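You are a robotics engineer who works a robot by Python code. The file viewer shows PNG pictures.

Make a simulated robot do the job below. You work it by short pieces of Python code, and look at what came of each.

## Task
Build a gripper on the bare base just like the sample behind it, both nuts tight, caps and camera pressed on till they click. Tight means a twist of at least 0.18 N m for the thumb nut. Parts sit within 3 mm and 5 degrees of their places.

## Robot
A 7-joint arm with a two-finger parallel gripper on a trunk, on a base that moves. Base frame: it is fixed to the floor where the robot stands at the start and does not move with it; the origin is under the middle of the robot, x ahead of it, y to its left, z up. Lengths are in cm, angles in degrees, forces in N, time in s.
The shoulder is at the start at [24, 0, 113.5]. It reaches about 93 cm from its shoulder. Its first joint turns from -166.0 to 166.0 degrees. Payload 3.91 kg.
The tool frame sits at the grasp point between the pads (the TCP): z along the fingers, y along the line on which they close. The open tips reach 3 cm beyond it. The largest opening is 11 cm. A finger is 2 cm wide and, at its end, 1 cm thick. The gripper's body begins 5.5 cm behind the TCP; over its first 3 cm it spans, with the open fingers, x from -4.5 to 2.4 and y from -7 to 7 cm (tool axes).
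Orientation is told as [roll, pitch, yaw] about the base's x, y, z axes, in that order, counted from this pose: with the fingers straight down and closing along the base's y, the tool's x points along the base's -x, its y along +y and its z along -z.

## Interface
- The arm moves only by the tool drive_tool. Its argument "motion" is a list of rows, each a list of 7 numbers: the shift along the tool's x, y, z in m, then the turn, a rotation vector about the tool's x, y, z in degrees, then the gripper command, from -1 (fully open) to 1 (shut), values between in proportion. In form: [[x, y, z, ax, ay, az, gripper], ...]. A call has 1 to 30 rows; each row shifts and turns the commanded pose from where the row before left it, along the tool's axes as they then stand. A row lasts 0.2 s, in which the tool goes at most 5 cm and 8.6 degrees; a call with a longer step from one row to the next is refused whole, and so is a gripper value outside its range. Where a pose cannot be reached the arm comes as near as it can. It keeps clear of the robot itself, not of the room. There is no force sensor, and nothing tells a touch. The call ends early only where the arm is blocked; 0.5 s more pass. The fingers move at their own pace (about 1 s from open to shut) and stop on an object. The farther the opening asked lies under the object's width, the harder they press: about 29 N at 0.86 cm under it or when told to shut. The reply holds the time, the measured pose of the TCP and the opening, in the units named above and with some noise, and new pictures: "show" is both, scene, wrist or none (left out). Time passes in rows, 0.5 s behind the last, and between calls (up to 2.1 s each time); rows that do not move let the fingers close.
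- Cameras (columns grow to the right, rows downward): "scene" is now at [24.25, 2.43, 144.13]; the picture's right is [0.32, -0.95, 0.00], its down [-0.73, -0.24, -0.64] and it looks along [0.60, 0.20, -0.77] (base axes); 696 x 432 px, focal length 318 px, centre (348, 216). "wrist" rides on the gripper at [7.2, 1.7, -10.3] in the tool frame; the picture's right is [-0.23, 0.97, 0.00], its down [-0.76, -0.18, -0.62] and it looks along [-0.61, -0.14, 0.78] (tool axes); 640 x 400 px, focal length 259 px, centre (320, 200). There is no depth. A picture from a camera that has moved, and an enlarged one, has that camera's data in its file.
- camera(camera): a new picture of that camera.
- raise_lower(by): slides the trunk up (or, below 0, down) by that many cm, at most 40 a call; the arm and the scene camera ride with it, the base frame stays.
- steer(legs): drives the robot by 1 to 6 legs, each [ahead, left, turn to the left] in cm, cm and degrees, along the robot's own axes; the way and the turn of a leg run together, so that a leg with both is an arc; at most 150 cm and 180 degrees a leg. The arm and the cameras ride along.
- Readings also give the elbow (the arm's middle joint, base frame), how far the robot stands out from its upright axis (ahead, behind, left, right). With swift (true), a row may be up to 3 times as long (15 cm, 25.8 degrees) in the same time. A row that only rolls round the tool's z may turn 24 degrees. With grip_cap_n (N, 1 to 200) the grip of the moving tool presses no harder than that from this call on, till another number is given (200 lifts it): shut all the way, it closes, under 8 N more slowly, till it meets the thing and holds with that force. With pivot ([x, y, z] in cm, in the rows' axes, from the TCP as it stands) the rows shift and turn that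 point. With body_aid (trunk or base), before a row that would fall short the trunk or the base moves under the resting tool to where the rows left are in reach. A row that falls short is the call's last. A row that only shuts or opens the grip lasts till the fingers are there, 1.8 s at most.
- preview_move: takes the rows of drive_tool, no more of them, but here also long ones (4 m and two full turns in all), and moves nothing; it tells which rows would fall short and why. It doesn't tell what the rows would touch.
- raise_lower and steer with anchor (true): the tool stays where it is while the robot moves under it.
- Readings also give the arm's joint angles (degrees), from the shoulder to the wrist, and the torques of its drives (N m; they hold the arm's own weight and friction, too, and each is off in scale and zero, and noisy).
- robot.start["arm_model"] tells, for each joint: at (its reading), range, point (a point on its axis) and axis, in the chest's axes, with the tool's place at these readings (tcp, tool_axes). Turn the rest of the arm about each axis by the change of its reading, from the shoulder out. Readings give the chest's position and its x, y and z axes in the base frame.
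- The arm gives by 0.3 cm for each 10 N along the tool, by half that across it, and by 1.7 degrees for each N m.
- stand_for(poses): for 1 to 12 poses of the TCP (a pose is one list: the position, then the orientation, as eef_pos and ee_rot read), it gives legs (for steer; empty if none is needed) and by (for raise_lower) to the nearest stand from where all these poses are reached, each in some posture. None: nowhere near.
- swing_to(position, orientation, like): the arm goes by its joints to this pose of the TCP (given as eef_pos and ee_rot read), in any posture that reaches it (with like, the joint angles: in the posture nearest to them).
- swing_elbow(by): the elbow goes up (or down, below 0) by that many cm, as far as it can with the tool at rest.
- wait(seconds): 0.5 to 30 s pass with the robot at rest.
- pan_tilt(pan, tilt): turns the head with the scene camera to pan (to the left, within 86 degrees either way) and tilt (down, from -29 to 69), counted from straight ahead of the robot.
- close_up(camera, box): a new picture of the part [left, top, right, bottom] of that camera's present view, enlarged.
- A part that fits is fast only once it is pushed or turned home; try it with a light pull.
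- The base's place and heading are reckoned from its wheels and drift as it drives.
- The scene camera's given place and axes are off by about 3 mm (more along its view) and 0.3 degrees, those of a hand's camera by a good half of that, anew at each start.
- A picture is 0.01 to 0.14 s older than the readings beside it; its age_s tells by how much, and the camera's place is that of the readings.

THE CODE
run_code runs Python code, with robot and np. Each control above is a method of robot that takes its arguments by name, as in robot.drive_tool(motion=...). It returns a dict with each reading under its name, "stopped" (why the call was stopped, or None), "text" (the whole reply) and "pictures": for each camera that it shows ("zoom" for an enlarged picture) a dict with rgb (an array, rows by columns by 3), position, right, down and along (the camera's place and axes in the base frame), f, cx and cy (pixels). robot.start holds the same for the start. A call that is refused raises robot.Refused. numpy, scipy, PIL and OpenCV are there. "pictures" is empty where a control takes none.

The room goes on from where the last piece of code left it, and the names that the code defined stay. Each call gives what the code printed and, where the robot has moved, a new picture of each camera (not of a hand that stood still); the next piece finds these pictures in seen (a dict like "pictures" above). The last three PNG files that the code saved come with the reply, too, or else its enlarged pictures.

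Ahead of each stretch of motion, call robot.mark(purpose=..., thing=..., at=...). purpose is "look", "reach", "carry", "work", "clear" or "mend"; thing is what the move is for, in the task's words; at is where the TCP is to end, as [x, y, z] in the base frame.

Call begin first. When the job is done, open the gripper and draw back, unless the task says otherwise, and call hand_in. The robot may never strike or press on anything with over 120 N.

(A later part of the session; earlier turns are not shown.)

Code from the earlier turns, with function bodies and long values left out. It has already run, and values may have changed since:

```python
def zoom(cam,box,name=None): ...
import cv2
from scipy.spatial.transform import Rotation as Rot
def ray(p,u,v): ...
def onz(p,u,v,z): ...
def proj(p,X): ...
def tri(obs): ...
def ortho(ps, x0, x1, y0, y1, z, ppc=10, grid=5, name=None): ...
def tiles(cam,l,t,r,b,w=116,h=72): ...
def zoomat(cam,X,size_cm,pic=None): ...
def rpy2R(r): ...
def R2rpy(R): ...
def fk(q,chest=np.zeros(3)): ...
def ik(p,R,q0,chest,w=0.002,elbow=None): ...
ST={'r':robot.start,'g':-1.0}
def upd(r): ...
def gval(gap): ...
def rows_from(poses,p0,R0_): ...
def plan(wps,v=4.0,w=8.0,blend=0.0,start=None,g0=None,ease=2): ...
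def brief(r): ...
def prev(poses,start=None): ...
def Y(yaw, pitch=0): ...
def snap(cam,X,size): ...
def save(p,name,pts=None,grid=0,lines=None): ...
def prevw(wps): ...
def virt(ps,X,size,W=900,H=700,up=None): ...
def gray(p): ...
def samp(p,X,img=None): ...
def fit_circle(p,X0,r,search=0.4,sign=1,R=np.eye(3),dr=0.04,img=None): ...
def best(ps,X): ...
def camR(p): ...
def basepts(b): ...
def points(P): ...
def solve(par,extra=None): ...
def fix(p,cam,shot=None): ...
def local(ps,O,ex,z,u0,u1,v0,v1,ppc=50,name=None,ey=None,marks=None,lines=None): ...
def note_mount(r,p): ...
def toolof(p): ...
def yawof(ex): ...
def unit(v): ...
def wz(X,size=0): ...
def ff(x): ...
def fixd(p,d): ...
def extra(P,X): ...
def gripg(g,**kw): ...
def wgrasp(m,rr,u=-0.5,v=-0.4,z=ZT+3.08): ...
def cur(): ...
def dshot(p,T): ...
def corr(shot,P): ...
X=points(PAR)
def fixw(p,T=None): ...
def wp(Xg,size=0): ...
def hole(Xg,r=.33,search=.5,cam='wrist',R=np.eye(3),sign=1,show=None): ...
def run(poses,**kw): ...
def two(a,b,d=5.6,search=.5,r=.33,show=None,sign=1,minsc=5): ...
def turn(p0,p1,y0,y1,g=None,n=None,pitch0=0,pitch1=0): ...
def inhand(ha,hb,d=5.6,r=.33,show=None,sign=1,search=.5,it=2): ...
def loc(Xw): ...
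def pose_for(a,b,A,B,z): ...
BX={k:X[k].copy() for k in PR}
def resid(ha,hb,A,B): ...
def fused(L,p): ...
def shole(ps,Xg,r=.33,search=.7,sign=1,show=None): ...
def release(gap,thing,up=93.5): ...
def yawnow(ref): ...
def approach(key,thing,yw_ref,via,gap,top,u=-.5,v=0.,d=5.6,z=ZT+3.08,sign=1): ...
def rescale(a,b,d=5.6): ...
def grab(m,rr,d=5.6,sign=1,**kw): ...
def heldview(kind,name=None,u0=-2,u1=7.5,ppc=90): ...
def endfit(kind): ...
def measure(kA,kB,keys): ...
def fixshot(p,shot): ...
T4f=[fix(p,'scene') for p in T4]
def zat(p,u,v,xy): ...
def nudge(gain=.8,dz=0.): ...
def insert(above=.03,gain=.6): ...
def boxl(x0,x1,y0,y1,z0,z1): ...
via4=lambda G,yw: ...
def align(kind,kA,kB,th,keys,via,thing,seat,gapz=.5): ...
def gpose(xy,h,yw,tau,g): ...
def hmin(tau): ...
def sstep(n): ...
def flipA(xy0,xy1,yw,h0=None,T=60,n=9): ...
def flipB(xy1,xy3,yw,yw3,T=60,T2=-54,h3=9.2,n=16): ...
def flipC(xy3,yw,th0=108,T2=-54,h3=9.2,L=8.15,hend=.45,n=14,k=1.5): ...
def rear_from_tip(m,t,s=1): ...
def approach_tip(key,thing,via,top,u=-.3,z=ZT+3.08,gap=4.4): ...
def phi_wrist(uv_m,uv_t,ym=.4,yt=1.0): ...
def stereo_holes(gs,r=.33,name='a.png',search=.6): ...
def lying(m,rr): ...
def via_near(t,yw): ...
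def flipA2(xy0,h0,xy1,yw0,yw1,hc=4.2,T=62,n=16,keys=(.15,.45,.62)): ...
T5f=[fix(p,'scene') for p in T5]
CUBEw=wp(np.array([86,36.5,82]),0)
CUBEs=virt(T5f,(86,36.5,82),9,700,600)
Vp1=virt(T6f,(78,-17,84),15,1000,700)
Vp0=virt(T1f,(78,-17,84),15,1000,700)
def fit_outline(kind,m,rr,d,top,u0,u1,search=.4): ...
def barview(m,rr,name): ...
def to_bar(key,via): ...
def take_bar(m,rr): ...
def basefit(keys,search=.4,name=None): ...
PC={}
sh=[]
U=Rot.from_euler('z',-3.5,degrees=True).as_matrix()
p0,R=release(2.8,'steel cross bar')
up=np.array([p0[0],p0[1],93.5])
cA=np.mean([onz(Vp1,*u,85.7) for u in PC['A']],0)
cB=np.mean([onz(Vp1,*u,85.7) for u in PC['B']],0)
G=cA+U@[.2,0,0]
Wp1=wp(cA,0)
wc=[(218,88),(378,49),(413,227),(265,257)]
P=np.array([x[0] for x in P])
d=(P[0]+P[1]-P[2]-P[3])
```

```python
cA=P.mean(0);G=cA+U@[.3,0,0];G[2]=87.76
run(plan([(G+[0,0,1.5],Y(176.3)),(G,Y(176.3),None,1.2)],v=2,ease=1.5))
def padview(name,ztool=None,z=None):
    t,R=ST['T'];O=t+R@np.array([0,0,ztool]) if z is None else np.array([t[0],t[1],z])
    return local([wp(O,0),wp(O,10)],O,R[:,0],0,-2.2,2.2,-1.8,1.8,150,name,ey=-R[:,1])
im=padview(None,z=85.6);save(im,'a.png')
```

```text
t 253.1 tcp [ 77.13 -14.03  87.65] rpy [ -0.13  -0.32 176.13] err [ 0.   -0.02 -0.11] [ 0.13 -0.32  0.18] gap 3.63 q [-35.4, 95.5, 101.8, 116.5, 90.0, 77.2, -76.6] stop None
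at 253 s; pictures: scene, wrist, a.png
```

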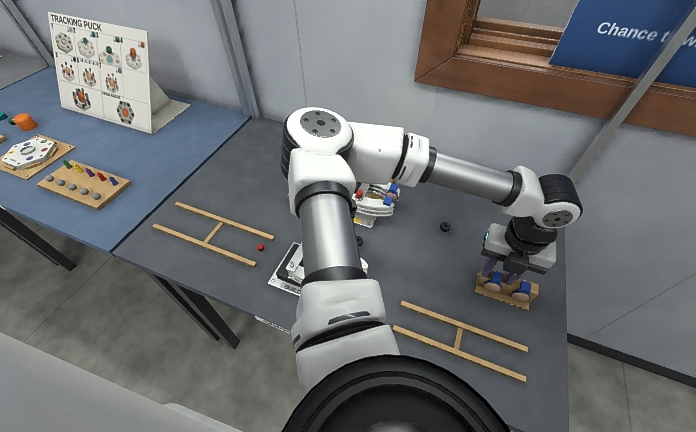

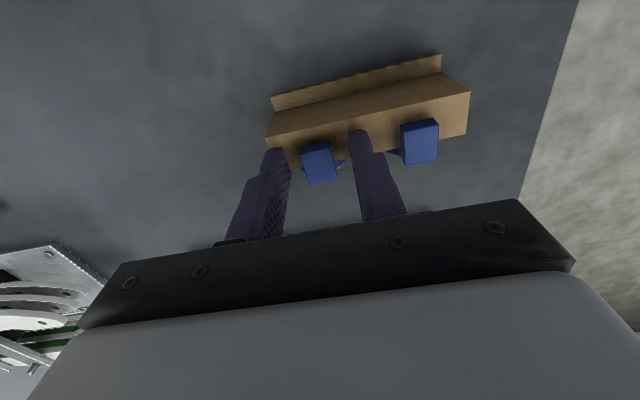

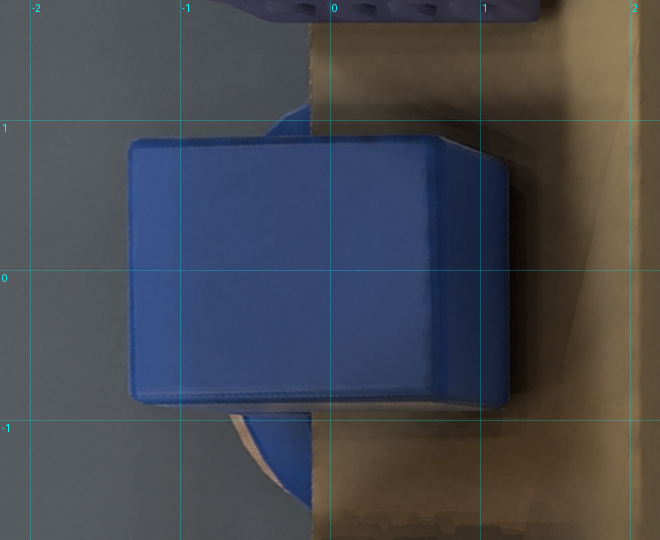

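```python
gripg(1.0);TG=ST['T']
p0,R=cur();robot.mark(purpose='carry',thing='blue finger pad, far side',at=[69.7,13.3,90.5])
run(plan([(p0+[0,0,4.2],R,None,1.5),(p0+[0,0,6.8],R,None,2.5)],ease=1))
t,R=ST['T'];Wq=wp(t+R@np.array([.1,0,5.5]),0);save(Wq,'a.png',grid=100)
Sq=fix(zoomat('scene',t+R@np.array([0,0,5.5]),0),'scene');save(Sq,'b.png',grid=100)
```

```text
t 254.1 tcp [ 77.15 -14.05  87.69] gap 1.68 None
t 255.5 tcp [ 77.01 -14.15  94.59] rpy [ -0.14  -0.21 176.13] err [-0.14 -0.1   0.1 ] [ 0.03  0.06 -0.01] gap 1.68 q [-36.6, 100.6, 94.1, 117.3, 82.2, 81.7, -75.8] stop None
at 256 s; pictures: scene, wrist, a.png, b.png
```

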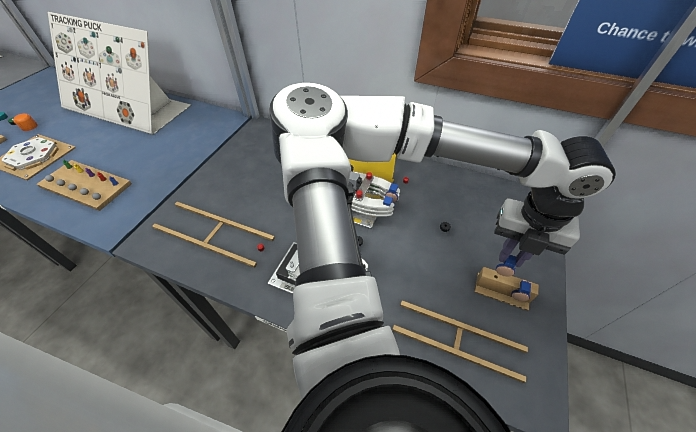

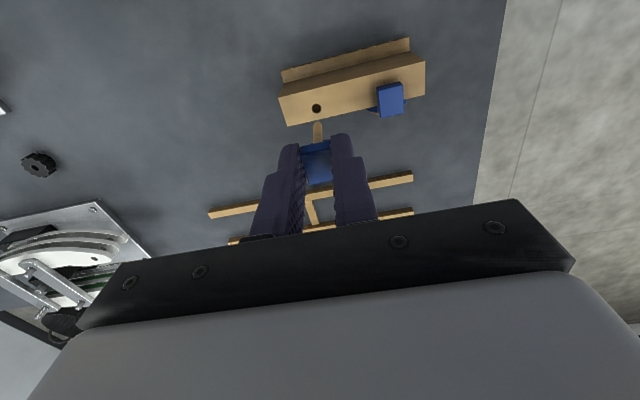

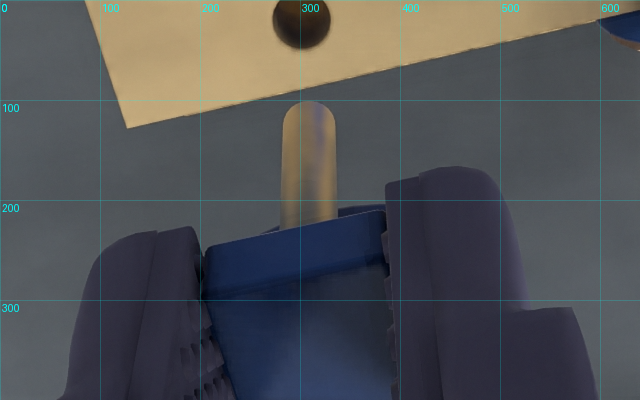

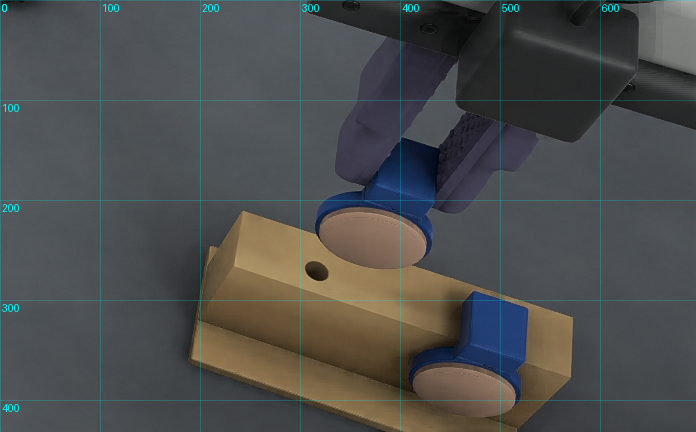

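```python
sh=[];hA,sc=hole(cA+U@[.4,0,0]-[0,0,cA[2]-84.59],.35,.5,show=sh);print(hA,U.T@(hA-cA),sc)
print('hole in the tool at the grasp',TG[1].T@(hA-TG[0]))
t,R=ST['T']
im=padview(None,ztool=2.07);save(im,'b.png')
def tray(p,u,v):
    t,R=ST['T'];o,d=ray(p,u,v);return R.T@(o-t),R.T@d
for uv in((308.5,125),(309,215),(308,100)):
    o,d=tray(Wq,*uv);print(uv,[(o+d*(x-o[0])/d[0]).round(3) for x in(.0,.1,.2,.35)])
o,d=tray(Wq,282,150);o,d2=tray(Wq,336,150);print('pin width',np.linalg.norm(d-d2)*18.3)
save(np.hstack(sh),'a.png')
```

```text
[ 77.296 -14.028  84.59 ] [ 0.467 -0.    -0.986] 11.3
hole in the tool at the grasp [ 0.157 -0.023  3.099]
(308.5, 125) [array([ 0.   , -0.075,  7.208]), array([ 0.1  , -0.049,  6.959]), array([ 0.2  , -0.023,  6.711]), array([0.35 , 0.016, 6.338])]
(309, 215) [array([ 0.   , -0.048,  4.788]), array([ 0.1  , -0.022,  4.573]), array([0.2  , 0.003, 4.358]), array([0.35 , 0.042, 4.036])]
(308, 100) [array([ 0.   , -0.089,  7.985]), array([ 0.1  , -0.062,  7.725]), array([ 0.2  , -0.036,  7.466]), array([0.35 , 0.003, 7.076])]
pin width 0.6134215740215611
at 256 s; pictures: b.png, a.png
```

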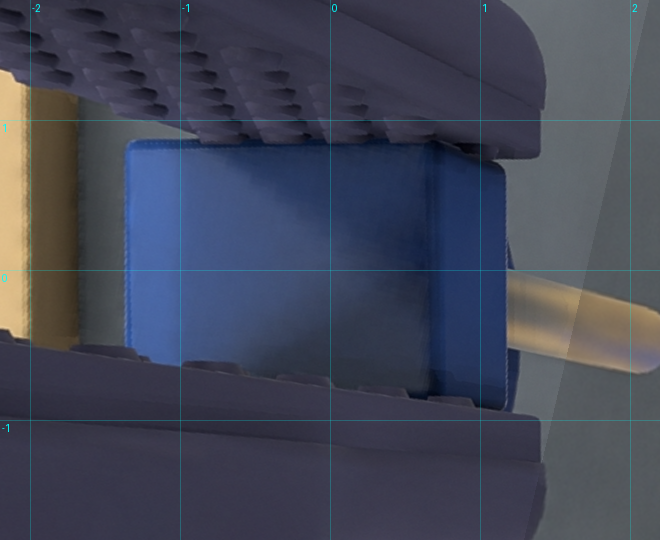

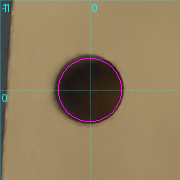

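```python
PIN=np.array([.13,-.03,7.1])
def over(target,tip,yaw,dz,gain=1.0):
    """pose with the tool point tip dz over the target"""
    R=Y(yaw);t0,R0_=ST['T'];c=t0+R0_@tip;c2=c+(np.array(target)-c)*gain;c2[2]=target[2]+dz;return c2-R@tip,R
def see_hole(g,tip,r=.35,search=.4,name='a.png',sign=1):
    sh=[];c,sc=hole(g,r,search,show=sh,sign=sign);t,R=ST['T'];e=(t+R@tip-c);print('hole',c.round(3),sc,'tip-hole',e.round(3));save(np.hstack(sh),name);return c,np.linalg.norm(e[:2])
t,R=over(BX['ft'],PIN,176.5,1.7);p0,_=cur()
run(plan([((74,-2,97),R),(t+[0,0,.8],R),(t,R,None,.8)],blend=.8))
c,e=see_hole(BX['ft'],PIN);save(wp(c,8),'b.png')
```

```text
t 258.1 tcp [69.73 13.35 95.95] rpy [  0.05   0.01 176.41] err [ 0.05  0.08 -0.25] [-0.05  0.01  0.09] gap 1.68 q [-86.3, 100.5, 88.8, 133.2, 81.5, 83.6, -42.9] stop None
hole [69.87  13.242 87.4  ] 15.6 tip-hole [-0.002  0.121  1.445]
at 258 s; pictures: scene, wrist, a.png, b.png
```

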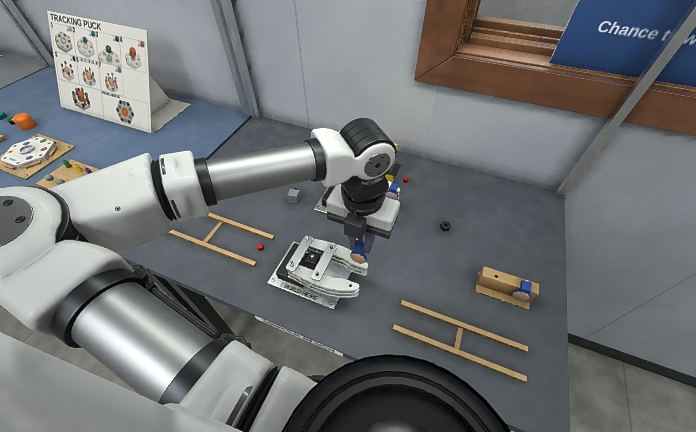

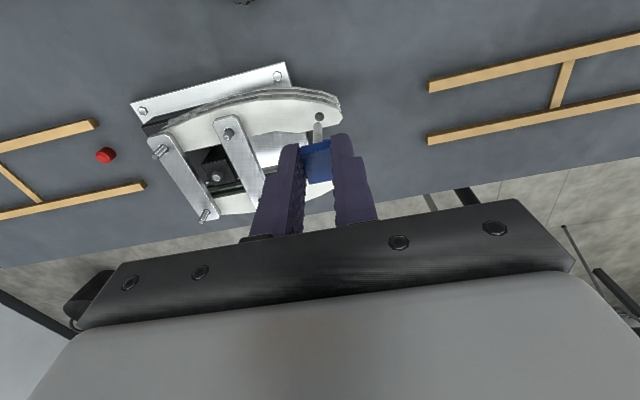

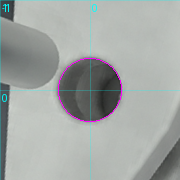

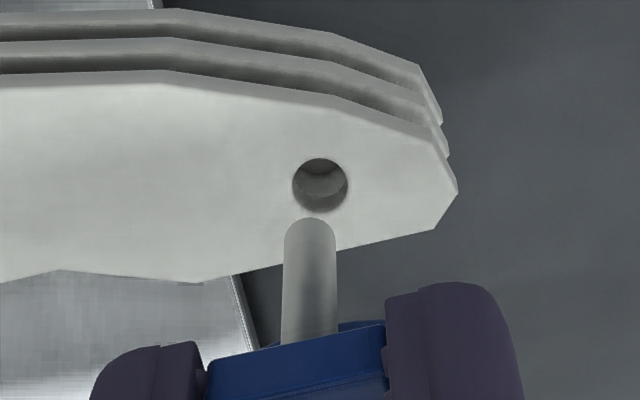

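```python
t,R=over(c,PIN,176.5,.25,.8)
run(plan([(t,R,None,.8),(t-[0,0,.9],R,None,.5)],ease=1))
save(wp(c,8),'b.png');save(padview(None,ztool=2.07),'a.png');print(ST['r']['joint torques'])
```

```text
t 259.4 tcp [69.77 13.23 93.8 ] rpy [  0.09  -0.07 176.44] err [ 0.03 -0.01 -0.05] [-0.09 -0.07  0.06] gap 1.68 q [-85.7, 99.2, 92.1, 133.4, 84.5, 82.1, -43.6] stop None
[1.38, 12.97, -6.69, -1.06, 0.14, -0.09, -0.13]
at 259 s; pictures: scene, wrist, b.png, a.png
```

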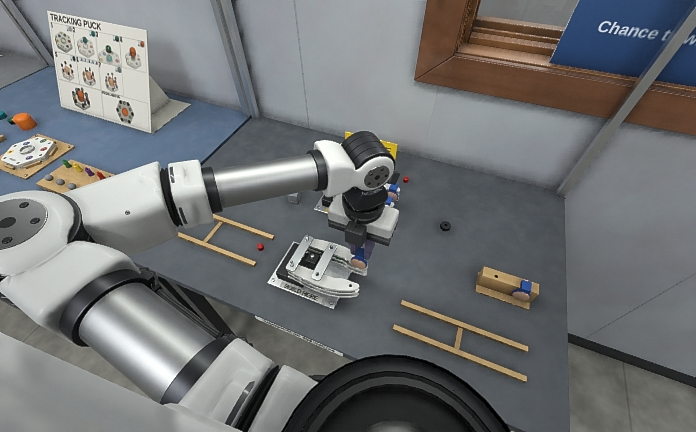

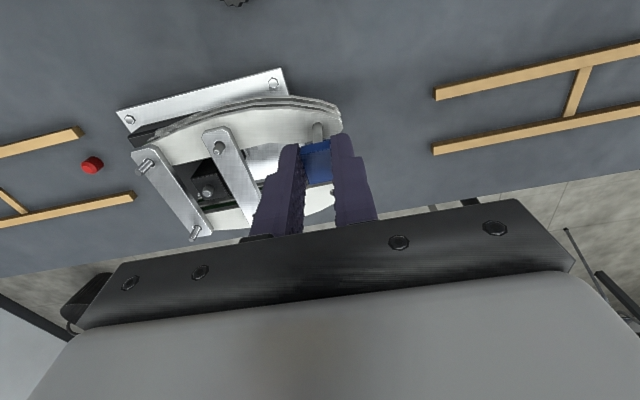

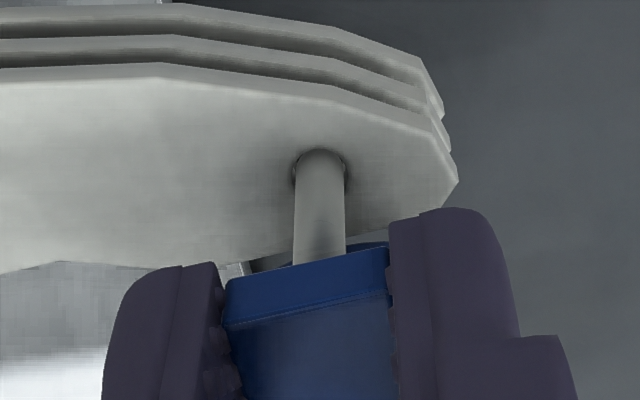

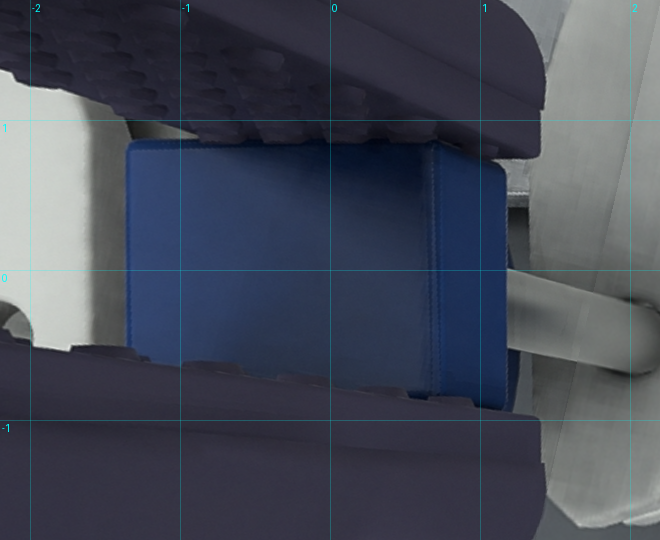

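```python
def headshift(ref):
    a=cv2.cvtColor(ref,cv2.COLOR_RGB2GRAY)[150:390,120:520].astype(np.float32);im=padview(None,ztool=2.07)
    f=lambda I:np.clip(I[...,2].astype(np.float32)-I[...,0],0,25)[170:370]
    A,B=f(ref),f(im);cols=lambda M:np.where(M.mean(0)>15)[0][[0,-1]];return cols(B)-cols(A),im
REF=padview(None,ztool=2.07)
p0,R=cur();run(plan([(p0-[0,0,1.45],R,None,.5)],ease=1))
s,im=headshift(REF);print(s,ST['r']['joint torques']);save(wp(c,8),'b.png')
if np.abs(s).max()<=4:
    p0,R=cur();run(plan([(np.array([p0[0],p0[1],87.4+3.07+.02]),R,None,.5)],ease=1))
    s,im=headshift(REF);print(s,ST['r']['joint torques']);save(wp(c,8),'c.png')
save(zoomat('scene',c,0),'a.png')
```

```text
t 260.5 tcp [69.75 13.17 92.46] rpy [  0.07  -0.1  176.39] err [-0.02 -0.06  0.11] [ 0.02 -0.03  0.05] gap 1.68 q [-85.2, 98.4, 94.2, 133.5, 86.6, 81.2, -44.0] stop None
[0 0] [1.26, 12.89, -6.51, -0.69, 0.12, -0.31, -0.11]
t 262.0 tcp [69.72 13.14 90.57] rpy [  0.05  -0.06 176.45] err [-0.04 -0.03  0.08] [ 0.02  0.04 -0.05] gap 1.68 q [-84.9, 96.2, 97.0, 133.4, 90.2, 80.6, -44.5] stop None
[0 0] [1.57, 13.16, -6.41, -0.61, 0.11, -0.17, -0.13]
at 262 s; pictures: scene, wrist, b.png, c.png, a.png
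```

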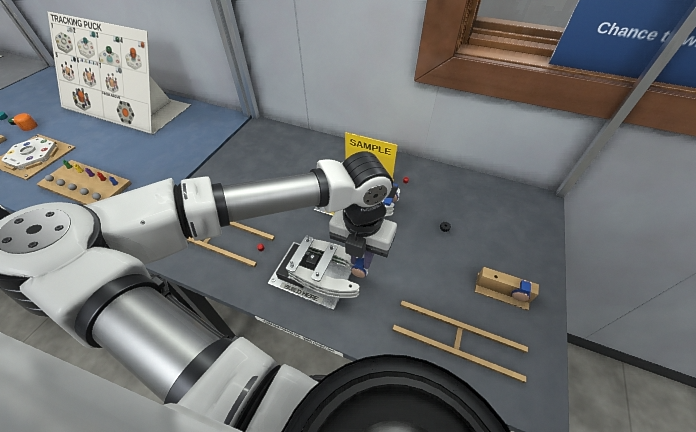

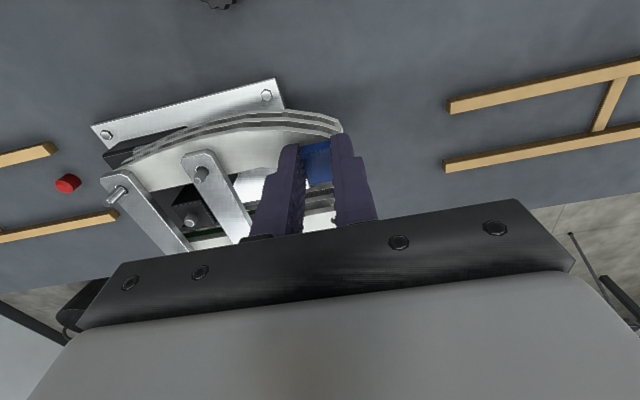

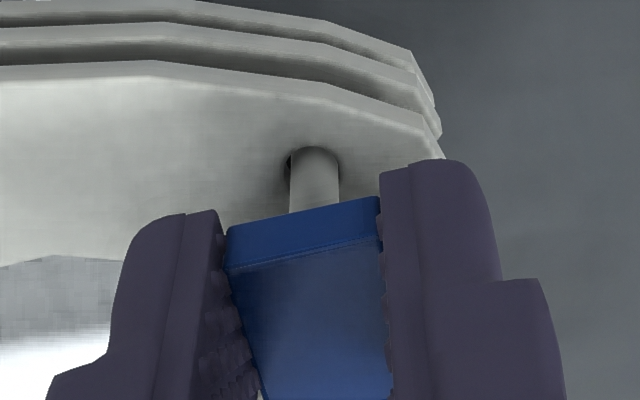

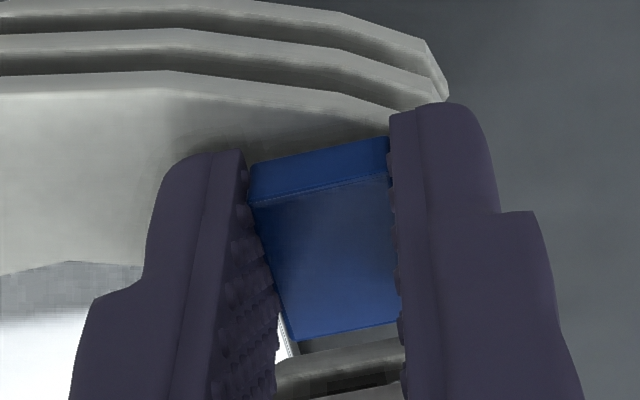

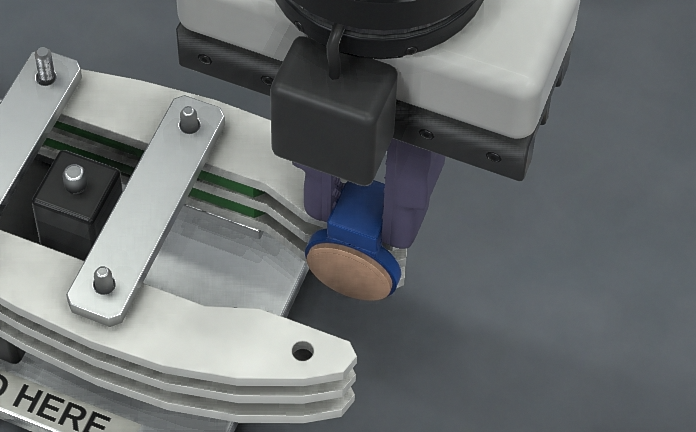

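```python
p0,R=release(3.0,'blue finger pad')
up=np.array([p0[0],p0[1],93.5])
cB=np.array([76.49,-19.58,85.6]);G=cB+U@[.3,0,0];G[2]=87.78
robot.mark(purpose='reach',thing='second blue finger pad',at=list(map(float,G)))
run(plan([(up,R,None,2.5),(G+[-.5,2,5.5],Y(176.4),gval(3.6)),(G+[0,0,2.8],Y(176.4),None,2)],blend=.8))
def headfit(c):
    im=local([wp(c,0)],c,U[:,0],0,-2,2,-1.6,1.6,100);m=(im[...,2].astype(int)-im[...,0])>30;m&=im[...,1]<140
    x0=np.where(m[130:190].mean(0)>.6)[0][0]/100-2;ys=1.6-np.where(m[:,170:260].mean(1)>.7)[0]/100
    d=np.array([x0+1.06,ys.max()-.88,0]);print('head edge',x0,ys.min(),ys.max(),d);save(im,'a.png');return c+U@d
cB=headfit(cB);G=cB+U@[.3,0,0];G[2]=87.78
run(plan([(G+[0,0,1.3],Y(176.4)),(G,Y(176.4),None,1.2)],v=2,ease=1.5))
save(padview(None,z=85.6),'b.png')
```

```text
t 262.7 tcp [69.73 13.17 90.47] gap 3.01 None
t 265.9 tcp [ 76.91 -19.54  90.61] rpy [  0.05   0.09 176.53] err [0.12 0.06 0.03] [-0.05  0.09 -0.13] gap 3.58 q [-27.8, 95.5, 97.4, 113.1, 87.9, 80.9, -81.2] stop None
head edge -2.0 -1.0 1.0 [-0.94  0.12  0.  ]
t 267.0 tcp [ 75.86 -19.37  87.85] rpy [  0.     0.14 176.52] err [-0.    0.05  0.07] [-0.    0.14 -0.12] gap 3.58 q [-27.9, 93.8, 100.4, 114.7, 91.0, 78.9, -83.0] stop None
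at 267 s; pictures: scene, wrist, a.png, b.png
```

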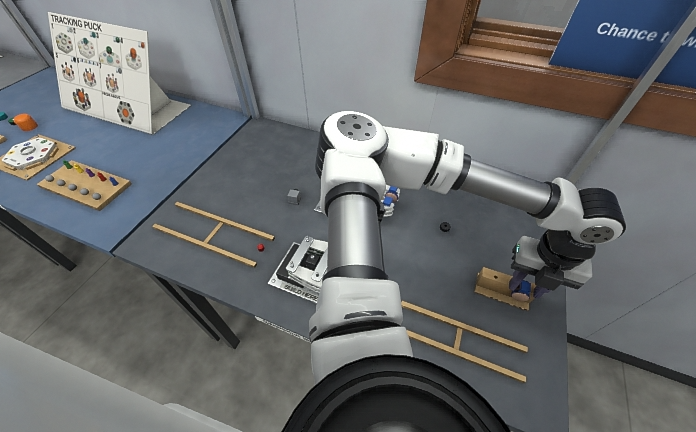

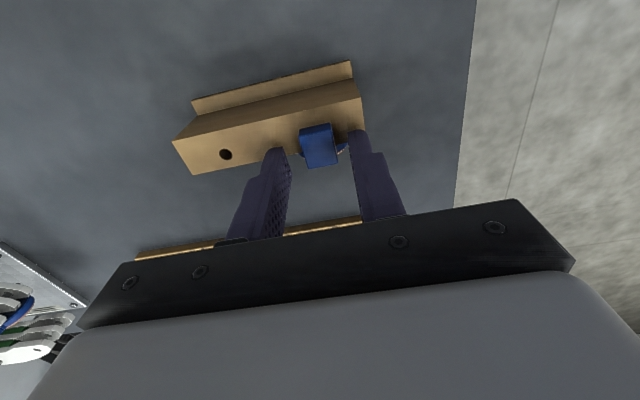

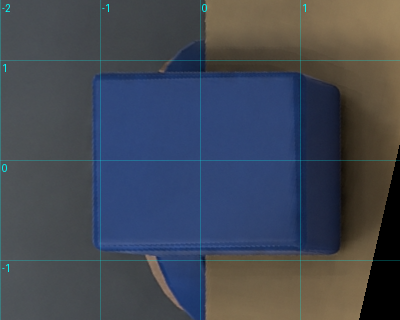

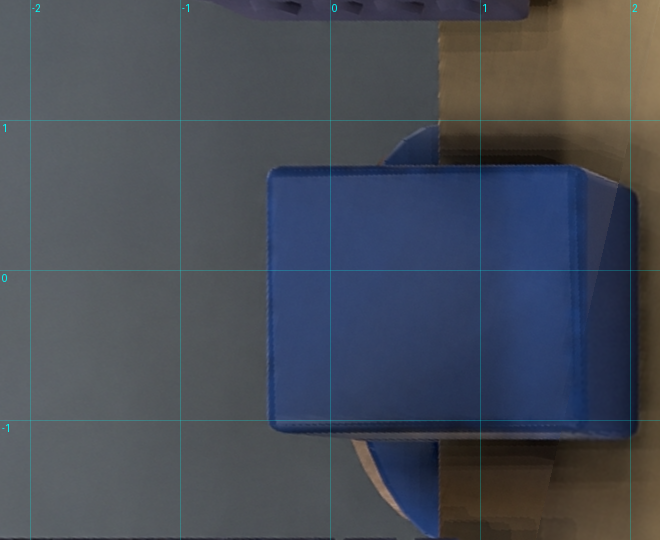

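```python
p0,R=cur();G=p0+U@[.94,-.19,0];G[2]=87.76
robot.mark(purpose='mend',thing='second blue finger pad',at=list(map(float,G)))
run(plan([(G,R)],v=1,ease=1))
save(padview(None,z=85.6),'b.png')
robot.mark(purpose='reach',thing='second blue finger pad',at=list(map(float,G)))
gripg(1.0);TG=ST['T'];zh=TG[0][2]-85.6;print(zh)
p0,R=cur();robot.mark(purpose='carry',thing='blue finger pad, near side',at=[64.3,13.6,90.5])
run(plan([(p0+[0,0,4.2],R,None,1.5),(p0+[0,0,6.8],R,None,2.5)],ease=1))
t,R=ST['T'];Wq=wp(t+R@np.array([.1,0,5.5]),0);save(Wq,'a.png',grid=100)
hB,sc=hole(TG[0]+TG[1]@np.array([.15,0,TG[0][2]-84.59]),.35,.5);print(TG[1].T@(hB-TG[0]),sc)
save(padview(None,ztool=zh),'c.png')
```

```text
t 267.9 tcp [ 76.74 -19.72  87.73] rpy [  0.05   0.03 176.48] err [-0.05 -0.1  -0.03] [-0.04 -0.11  0.05] gap 3.58 q [-27.1, 93.5, 100.5, 112.7, 90.8, 78.9, -81.8] stop None
t 268.6 tcp [ 76.74 -19.71  87.73] gap 1.7 None
2.1336026509887915
t 270.0 tcp [ 76.77 -19.74  94.64] rpy [  0.06   0.07 176.49] err [ 0.02 -0.03  0.1 ] [-0.02  0.04 -0.02] gap 1.7 q [-28.3, 98.6, 92.8, 113.4, 83.3, 83.9, -81.0] stop None
[ 0.24  -0.031  3.144] 9.7
at 270 s; pictures: scene, wrist, b.png, a.png, c.png
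```

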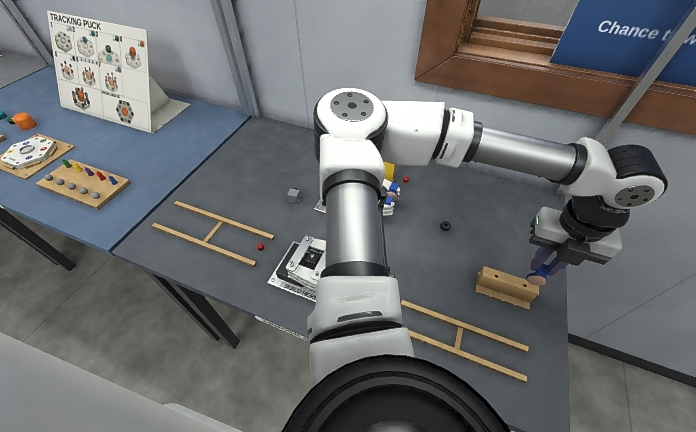

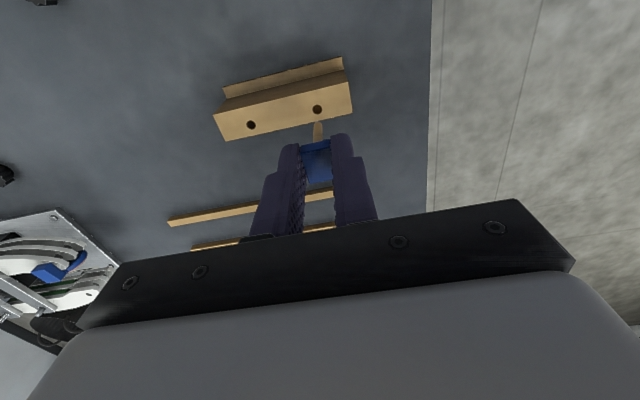

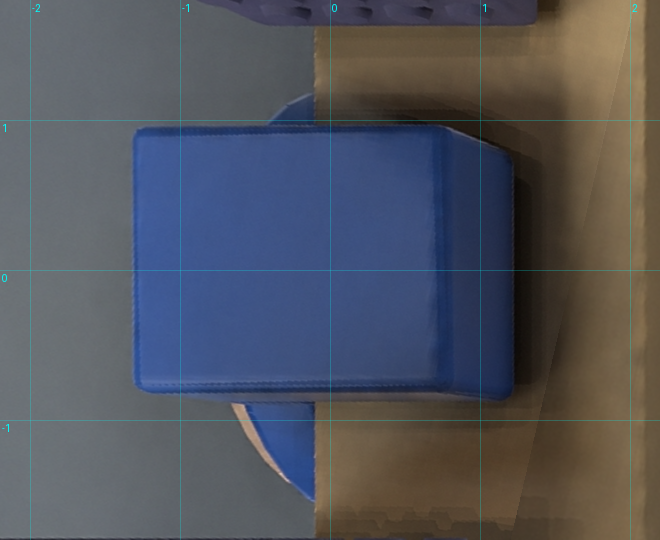

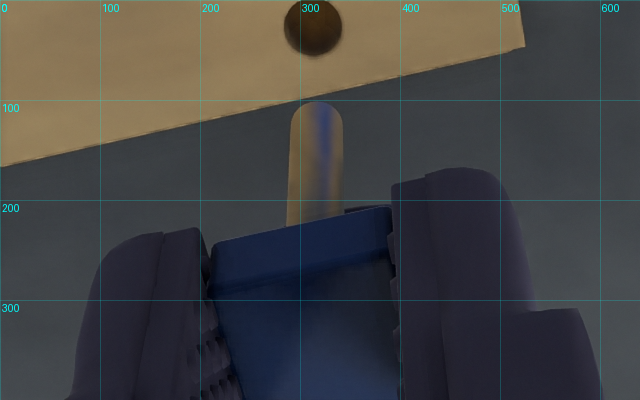

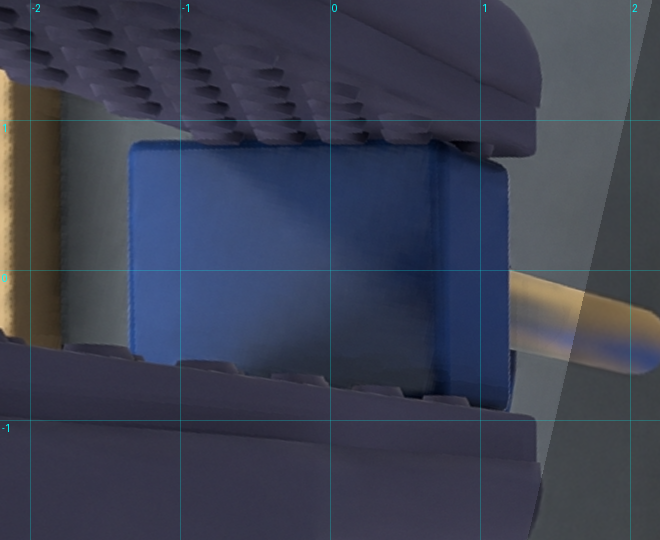

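```python
PIN=np.array([.16,-.015,7.15])
t,R=over(BX['nt'],PIN,-3.5,1.8);p0,_=cur()
ps=plan(turn(p0,[69,3,97.5],176.5,50)+[(t+[0,0,.8],R),(t,R,None,.8)],w=8.3,blend=.8)
assert 'every row' in prev(ps)['text']
run(ps)
c,e=see_hole(BX['nt'],PIN);save(wp(c,8),'b.png')
```

```text
25 every row is in reach
t 275.5 tcp [64.53 13.69 96.3 ] rpy [ 0.07 -0.24 -3.71] err [ 0.13  0.07 -0.05] [-0.07 -0.24  0.21] gap 1.7 q [-93.3, 87.2, 82.1, 141.7, 85.8, 97.0, 135.3] stop None
hole [64.13  13.596 87.4  ] 16.5 tip-hole [0.271 0.094 1.752]
at 275 s; pictures: scene, wrist, a.png, b.png
```

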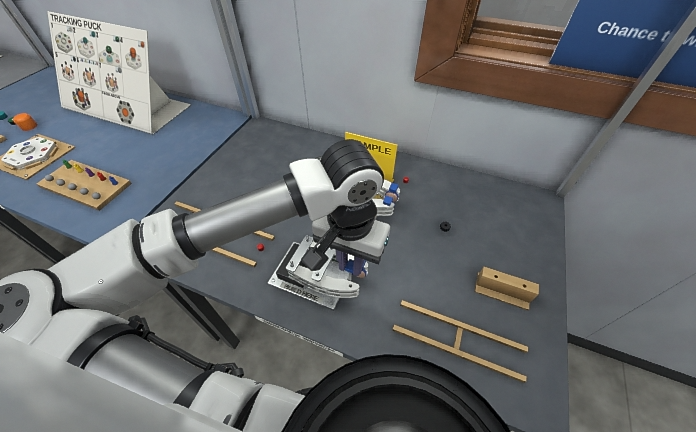

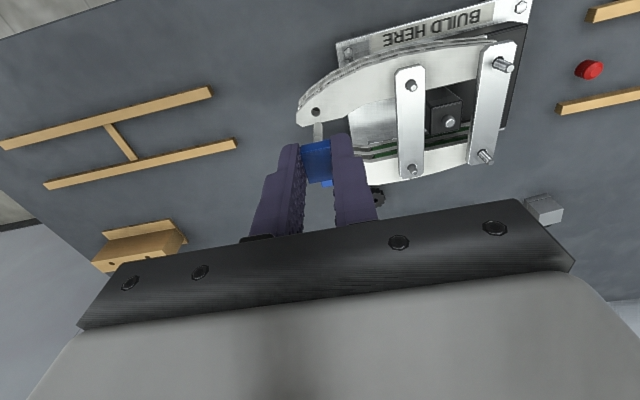

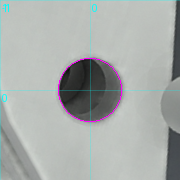

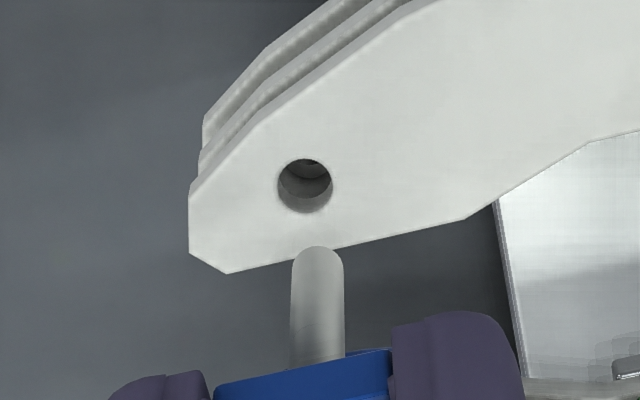

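```python
t,R=over(c,PIN,-3.5,1.25,.85);run(plan([(t,R,None,.6)],ease=1))
c,e=see_hole(c,PIN,search=.25)
if e<.15:
    t,R=over(c,PIN,-3.5,.25,.6)
    run(plan([(t,R,None,.8),(t-[0,0,.9],R,None,.5)],ease=1))
    save(wp(c,8),'b.png');save(padview(None,ztool=zh),'c.png')
```

```text
t 276.2 tcp [64.26 13.61 95.86] rpy [-0.08  0.28 -3.15] err [-0.07 -0.    0.06] [ 0.08  0.28 -0.35] gap 1.7 q [-93.4, 86.9, 83.0, 141.9, 86.1, 96.9, 134.7] stop None
hole [64.057 13.586 87.4  ] 14.5 tip-hole [0.012 0.013 1.313]
t 277.5 tcp [64.21 13.64 93.76] rpy [ 0.09 -0.14 -3.62] err [-0.01  0.04 -0.14] [-0.09 -0.14  0.12] gap 1.7 q [-94.1, 85.7, 86.7, 142.6, 90.2, 95.4, 135.4] stop None
at 278 s; pictures: scene, wrist, a.png, b.png, c.png
```

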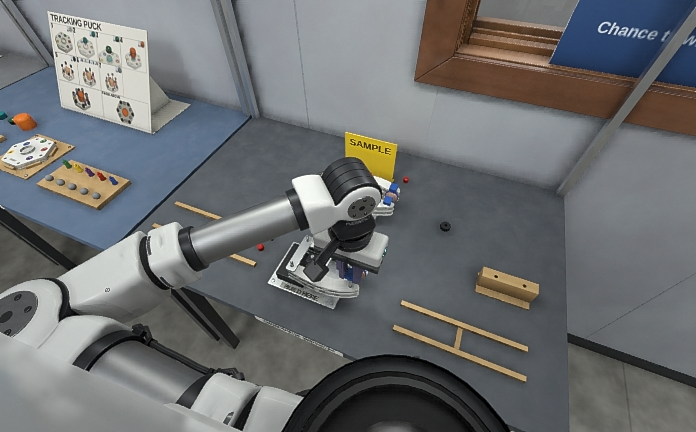

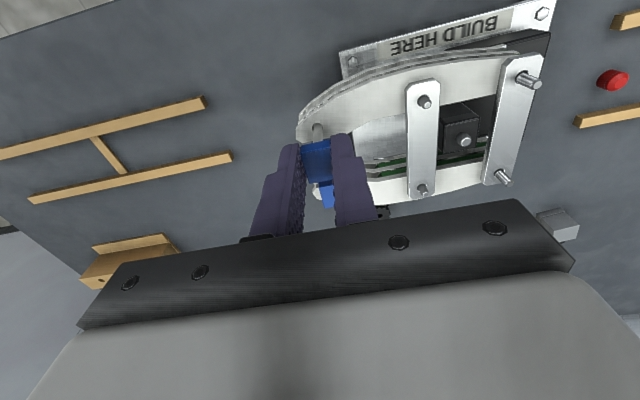

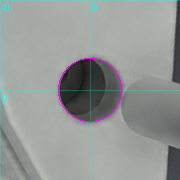

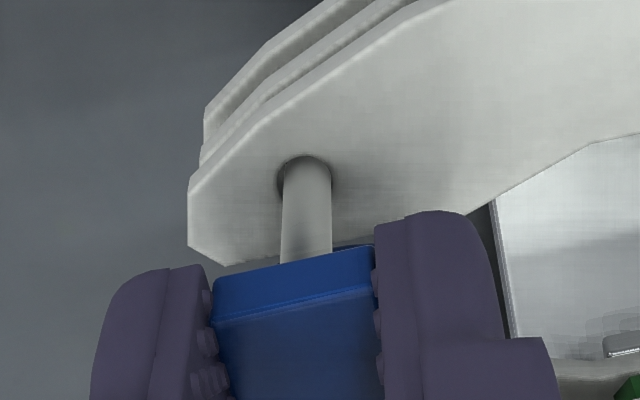

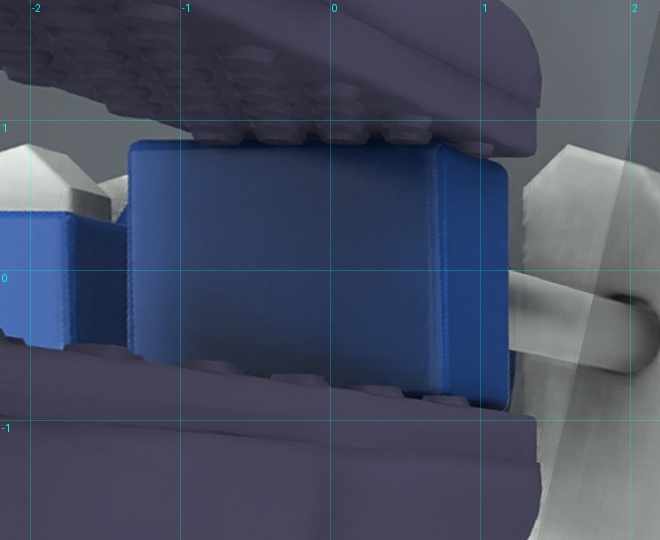

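```python
def headshift(ref):
    im=padview(None,ztool=zh);f=lambda I:np.clip(I[...,2].astype(np.float32)-I[...,0],0,25)[170:370,250:640]
    cols=lambda M:np.where(M.mean(0)>15)[0];a=cols(f(ref));b=cols(f(im));return b[b<275].max()-a[a<275].max(),im
REF=padview(None,ztool=zh)
p0,R=cur();run(plan([(p0+[0,-.03,-1.45],R,None,.5)],ease=1))
s,im=headshift(REF);print(s,ST['r']['joint torques']);save(wp(c,8),'b.png')
if abs(s)<=4:
    p0,R=cur();run(plan([(np.array([p0[0],p0[1],87.4+zh+1.0+.02]),R,None,.5)],ease=1))
    s,im=headshift(REF);print(s,ST['r']['joint torques']);save(wp(c,8),'c.png')
save(zoomat('scene',c,0),'a.png')
```

```text
t 278.6 tcp [64.26 13.7  92.41] rpy [ 0.13 -0.17 -3.69] err [0.05 0.09 0.1 ] [-0.04 -0.03  0.07] gap 1.7 q [-94.2, 84.9, 89.3, 142.6, 92.8, 94.4, 135.5] stop None
0 [0.98, 12.38, -5.92, -0.31, 0.03, 0.02, -0.08]
t 279.9 tcp [64.25 13.62 90.61] rpy [ 0.09 -0.24 -3.6 ] err [-0.01 -0.08  0.06] [ 0.04 -0.07 -0.09] gap 1.7 q [-94.5, 84.0, 92.7, 142.4, 96.1, 93.1, 135.7] stop None
-1 [1.22, 12.11, -5.92, 0.18, 0.09, -0.02, -0.12]
at 280 s; pictures: scene, wrist, b.png, c.png, a.png
```

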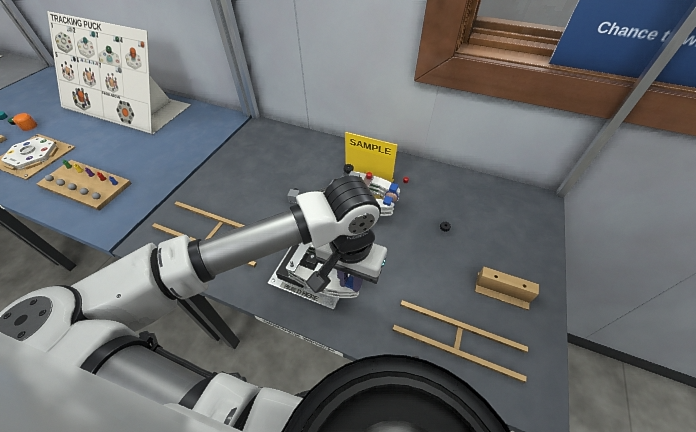

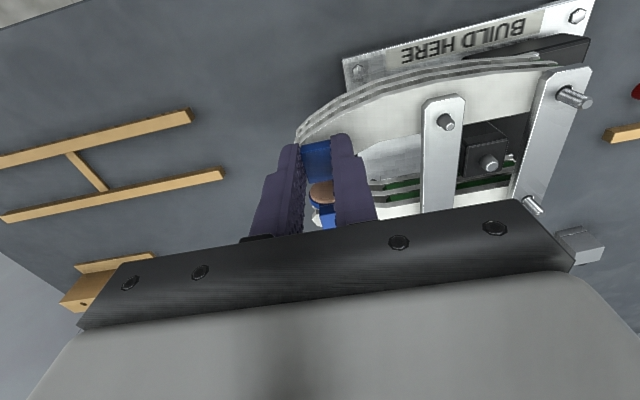

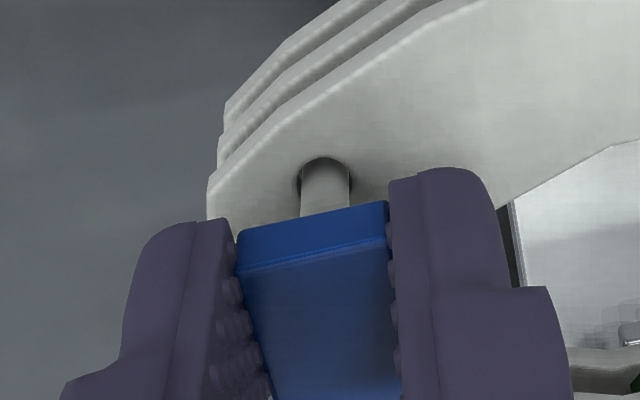

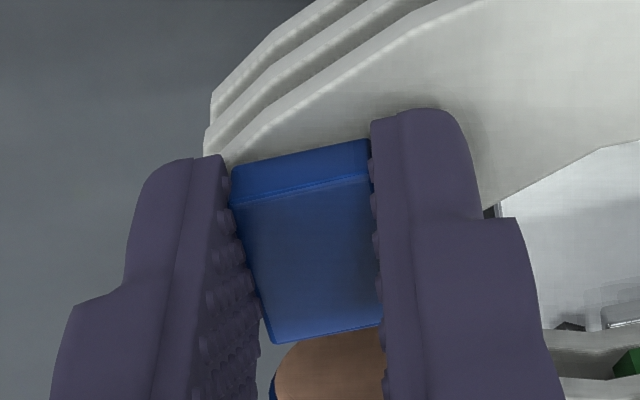

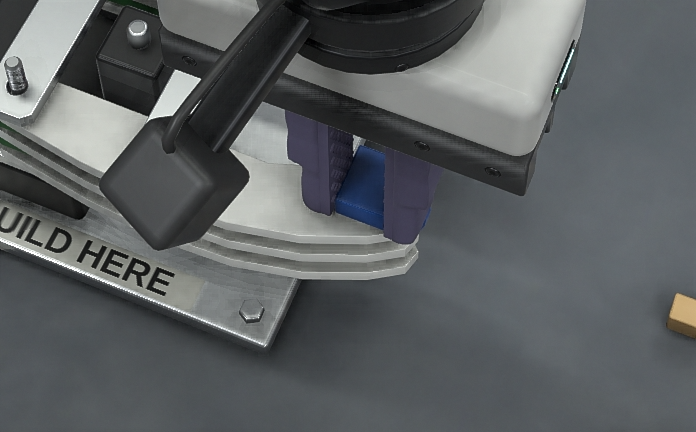

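```python
T7=tiles('scene',335,160,480,265);T7f=[fix(p,'scene') for p in T7]
sh=[]
for k,g in(('N1',(78.4,16.6,81.6)),('N2',(89.6,-2.5,81.6))):
    X[k]=shole(T5f,g,.33,show=sh);print(k,X[k],shole(T4f,g,.33))
ims=[local(T5f,X[k],[1,0,0],0,-1.8,1.8,-1.8,1.8,110,marks=[(0,0,.33),(0,0,1.3)]) for k in('N1','N2')]
ims+=[local(T5f,g,[1,0,0],0,-1.8,1.8,-1.8,1.8,110,marks=[(0,0,.45)]) for g in((69.4,37.7,81.6),(102.7,10.3,81.6))]
save((np.clip(np.hstack(ims).astype(float)*1.6,0,255)).astype(np.uint8),'a.png');save(CUBEs,'b.png',grid=100);save(CUBEw,'c.png',grid=100)
```

```text
N1 [78.978 16.664 81.6  ] [78.931 16.67  81.6  ]
N2 [90.131 -2.611 81.6  ] [90.078 -2.605 81.6  ]
at 280 s; pictures: a.png, b.png, c.png
```

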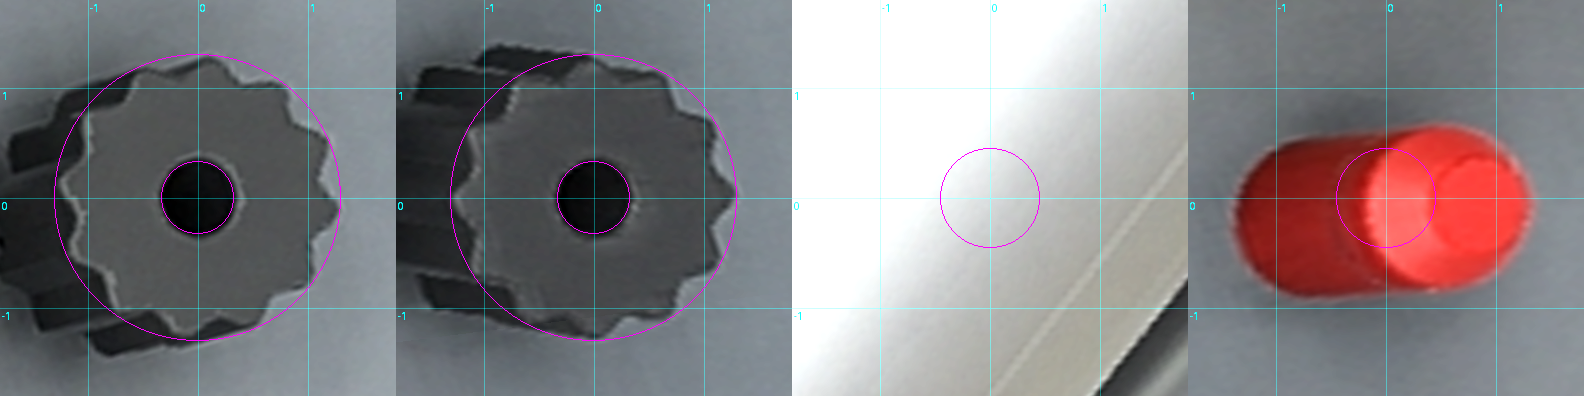

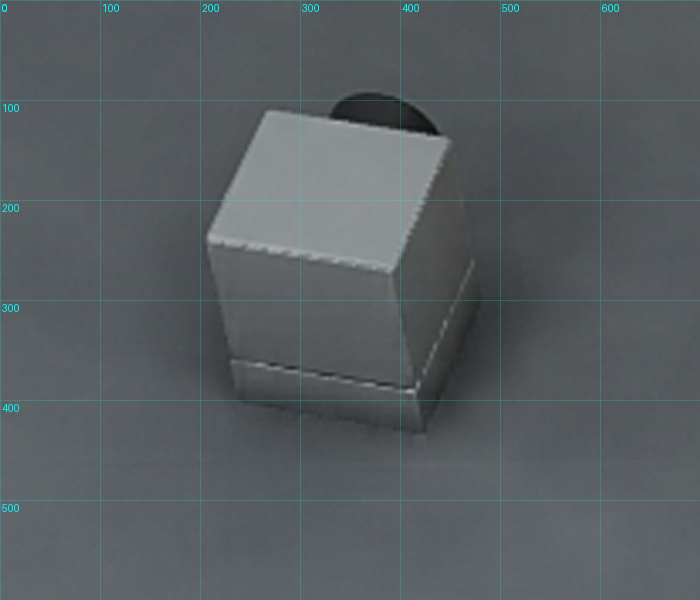

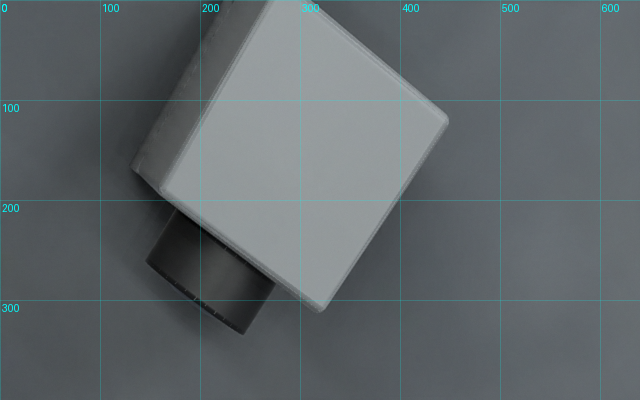

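```python
def nutview(c,name=None,gain=2.0):
    t,R=ST['T'];im=local([wp(c,0),wp(c,8)],c,R[:,0],0,-2,2,-2,2,110,ey=-R[:,1],marks=[(0,0,.33),(0,0,1.3)])
    im=np.clip(im.astype(float)*gain,0,255).astype(np.uint8)
    if name:save(im,name)
    return im
def to_nut(key,yw,via):
    c=X[key].copy();G=np.array([c[0],c[1],83.5])
    robot.mark(purpose='reach',thing='thumb nut',at=list(map(float,G)))
    run(plan(via(G)+[(G+[0,0,4],Y(yw),gval(4.2),2.5)],w=8.3,blend=.8))
    c2,sc=hole(c,.34,.5);print('moved',(c2-c).round(2),sc);ims=[nutview(c2)];assert sc>4
    G=np.array([c2[0],c2[1],83.5]);run(plan([(G+[0,0,2],Y(yw)),(G,Y(yw),None,1.3)],v=2.2,ease=1.5))
    c3,sc=hole(c2,.34,.4);ims.append(nutview(c3));save(np.hstack(ims),'a.png');print('in the jaws',loc(c3).round(3),sc);return c3
p0,R=release(3.0,'blue finger pad')
up=np.array([p0[0],p0[1],94.5])
c=to_nut('N1',101,lambda G:[(up,R,None,2.5),((72,14,94.5),Y(55),gval(3.8)),(G+[0,0,9.5],Y(95))])
```

```text
t 280.7 tcp [64.24 13.61 90.61] gap 3.0 None
t 284.8 tcp [78.92 16.67 87.38] rpy [  0.35  -0.05 100.8 ] err [-0.06  0.01 -0.12] [-0.35 -0.05  0.2 ] gap 4.21 q [-76.7, 82.6, 93.2, 114.0, 97.8, 90.4, 41.7] stop None
moved [-0.02 -0.02  0.  ] 8.7
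t 285.9 tcp [79.04 16.46 83.53] rpy [ -0.23  -0.06 101.17] err [ 0.08 -0.19  0.03] [ 0.23 -0.06 -0.17] gap 4.21 q [-76.7, 78.6, 97.1, 112.9, 103.4, 87.9, 41.8] stop None
in the jaws [-0.138  0.047  1.932] 9.1
at 286 s; pictures: scene, wrist, a.png
```

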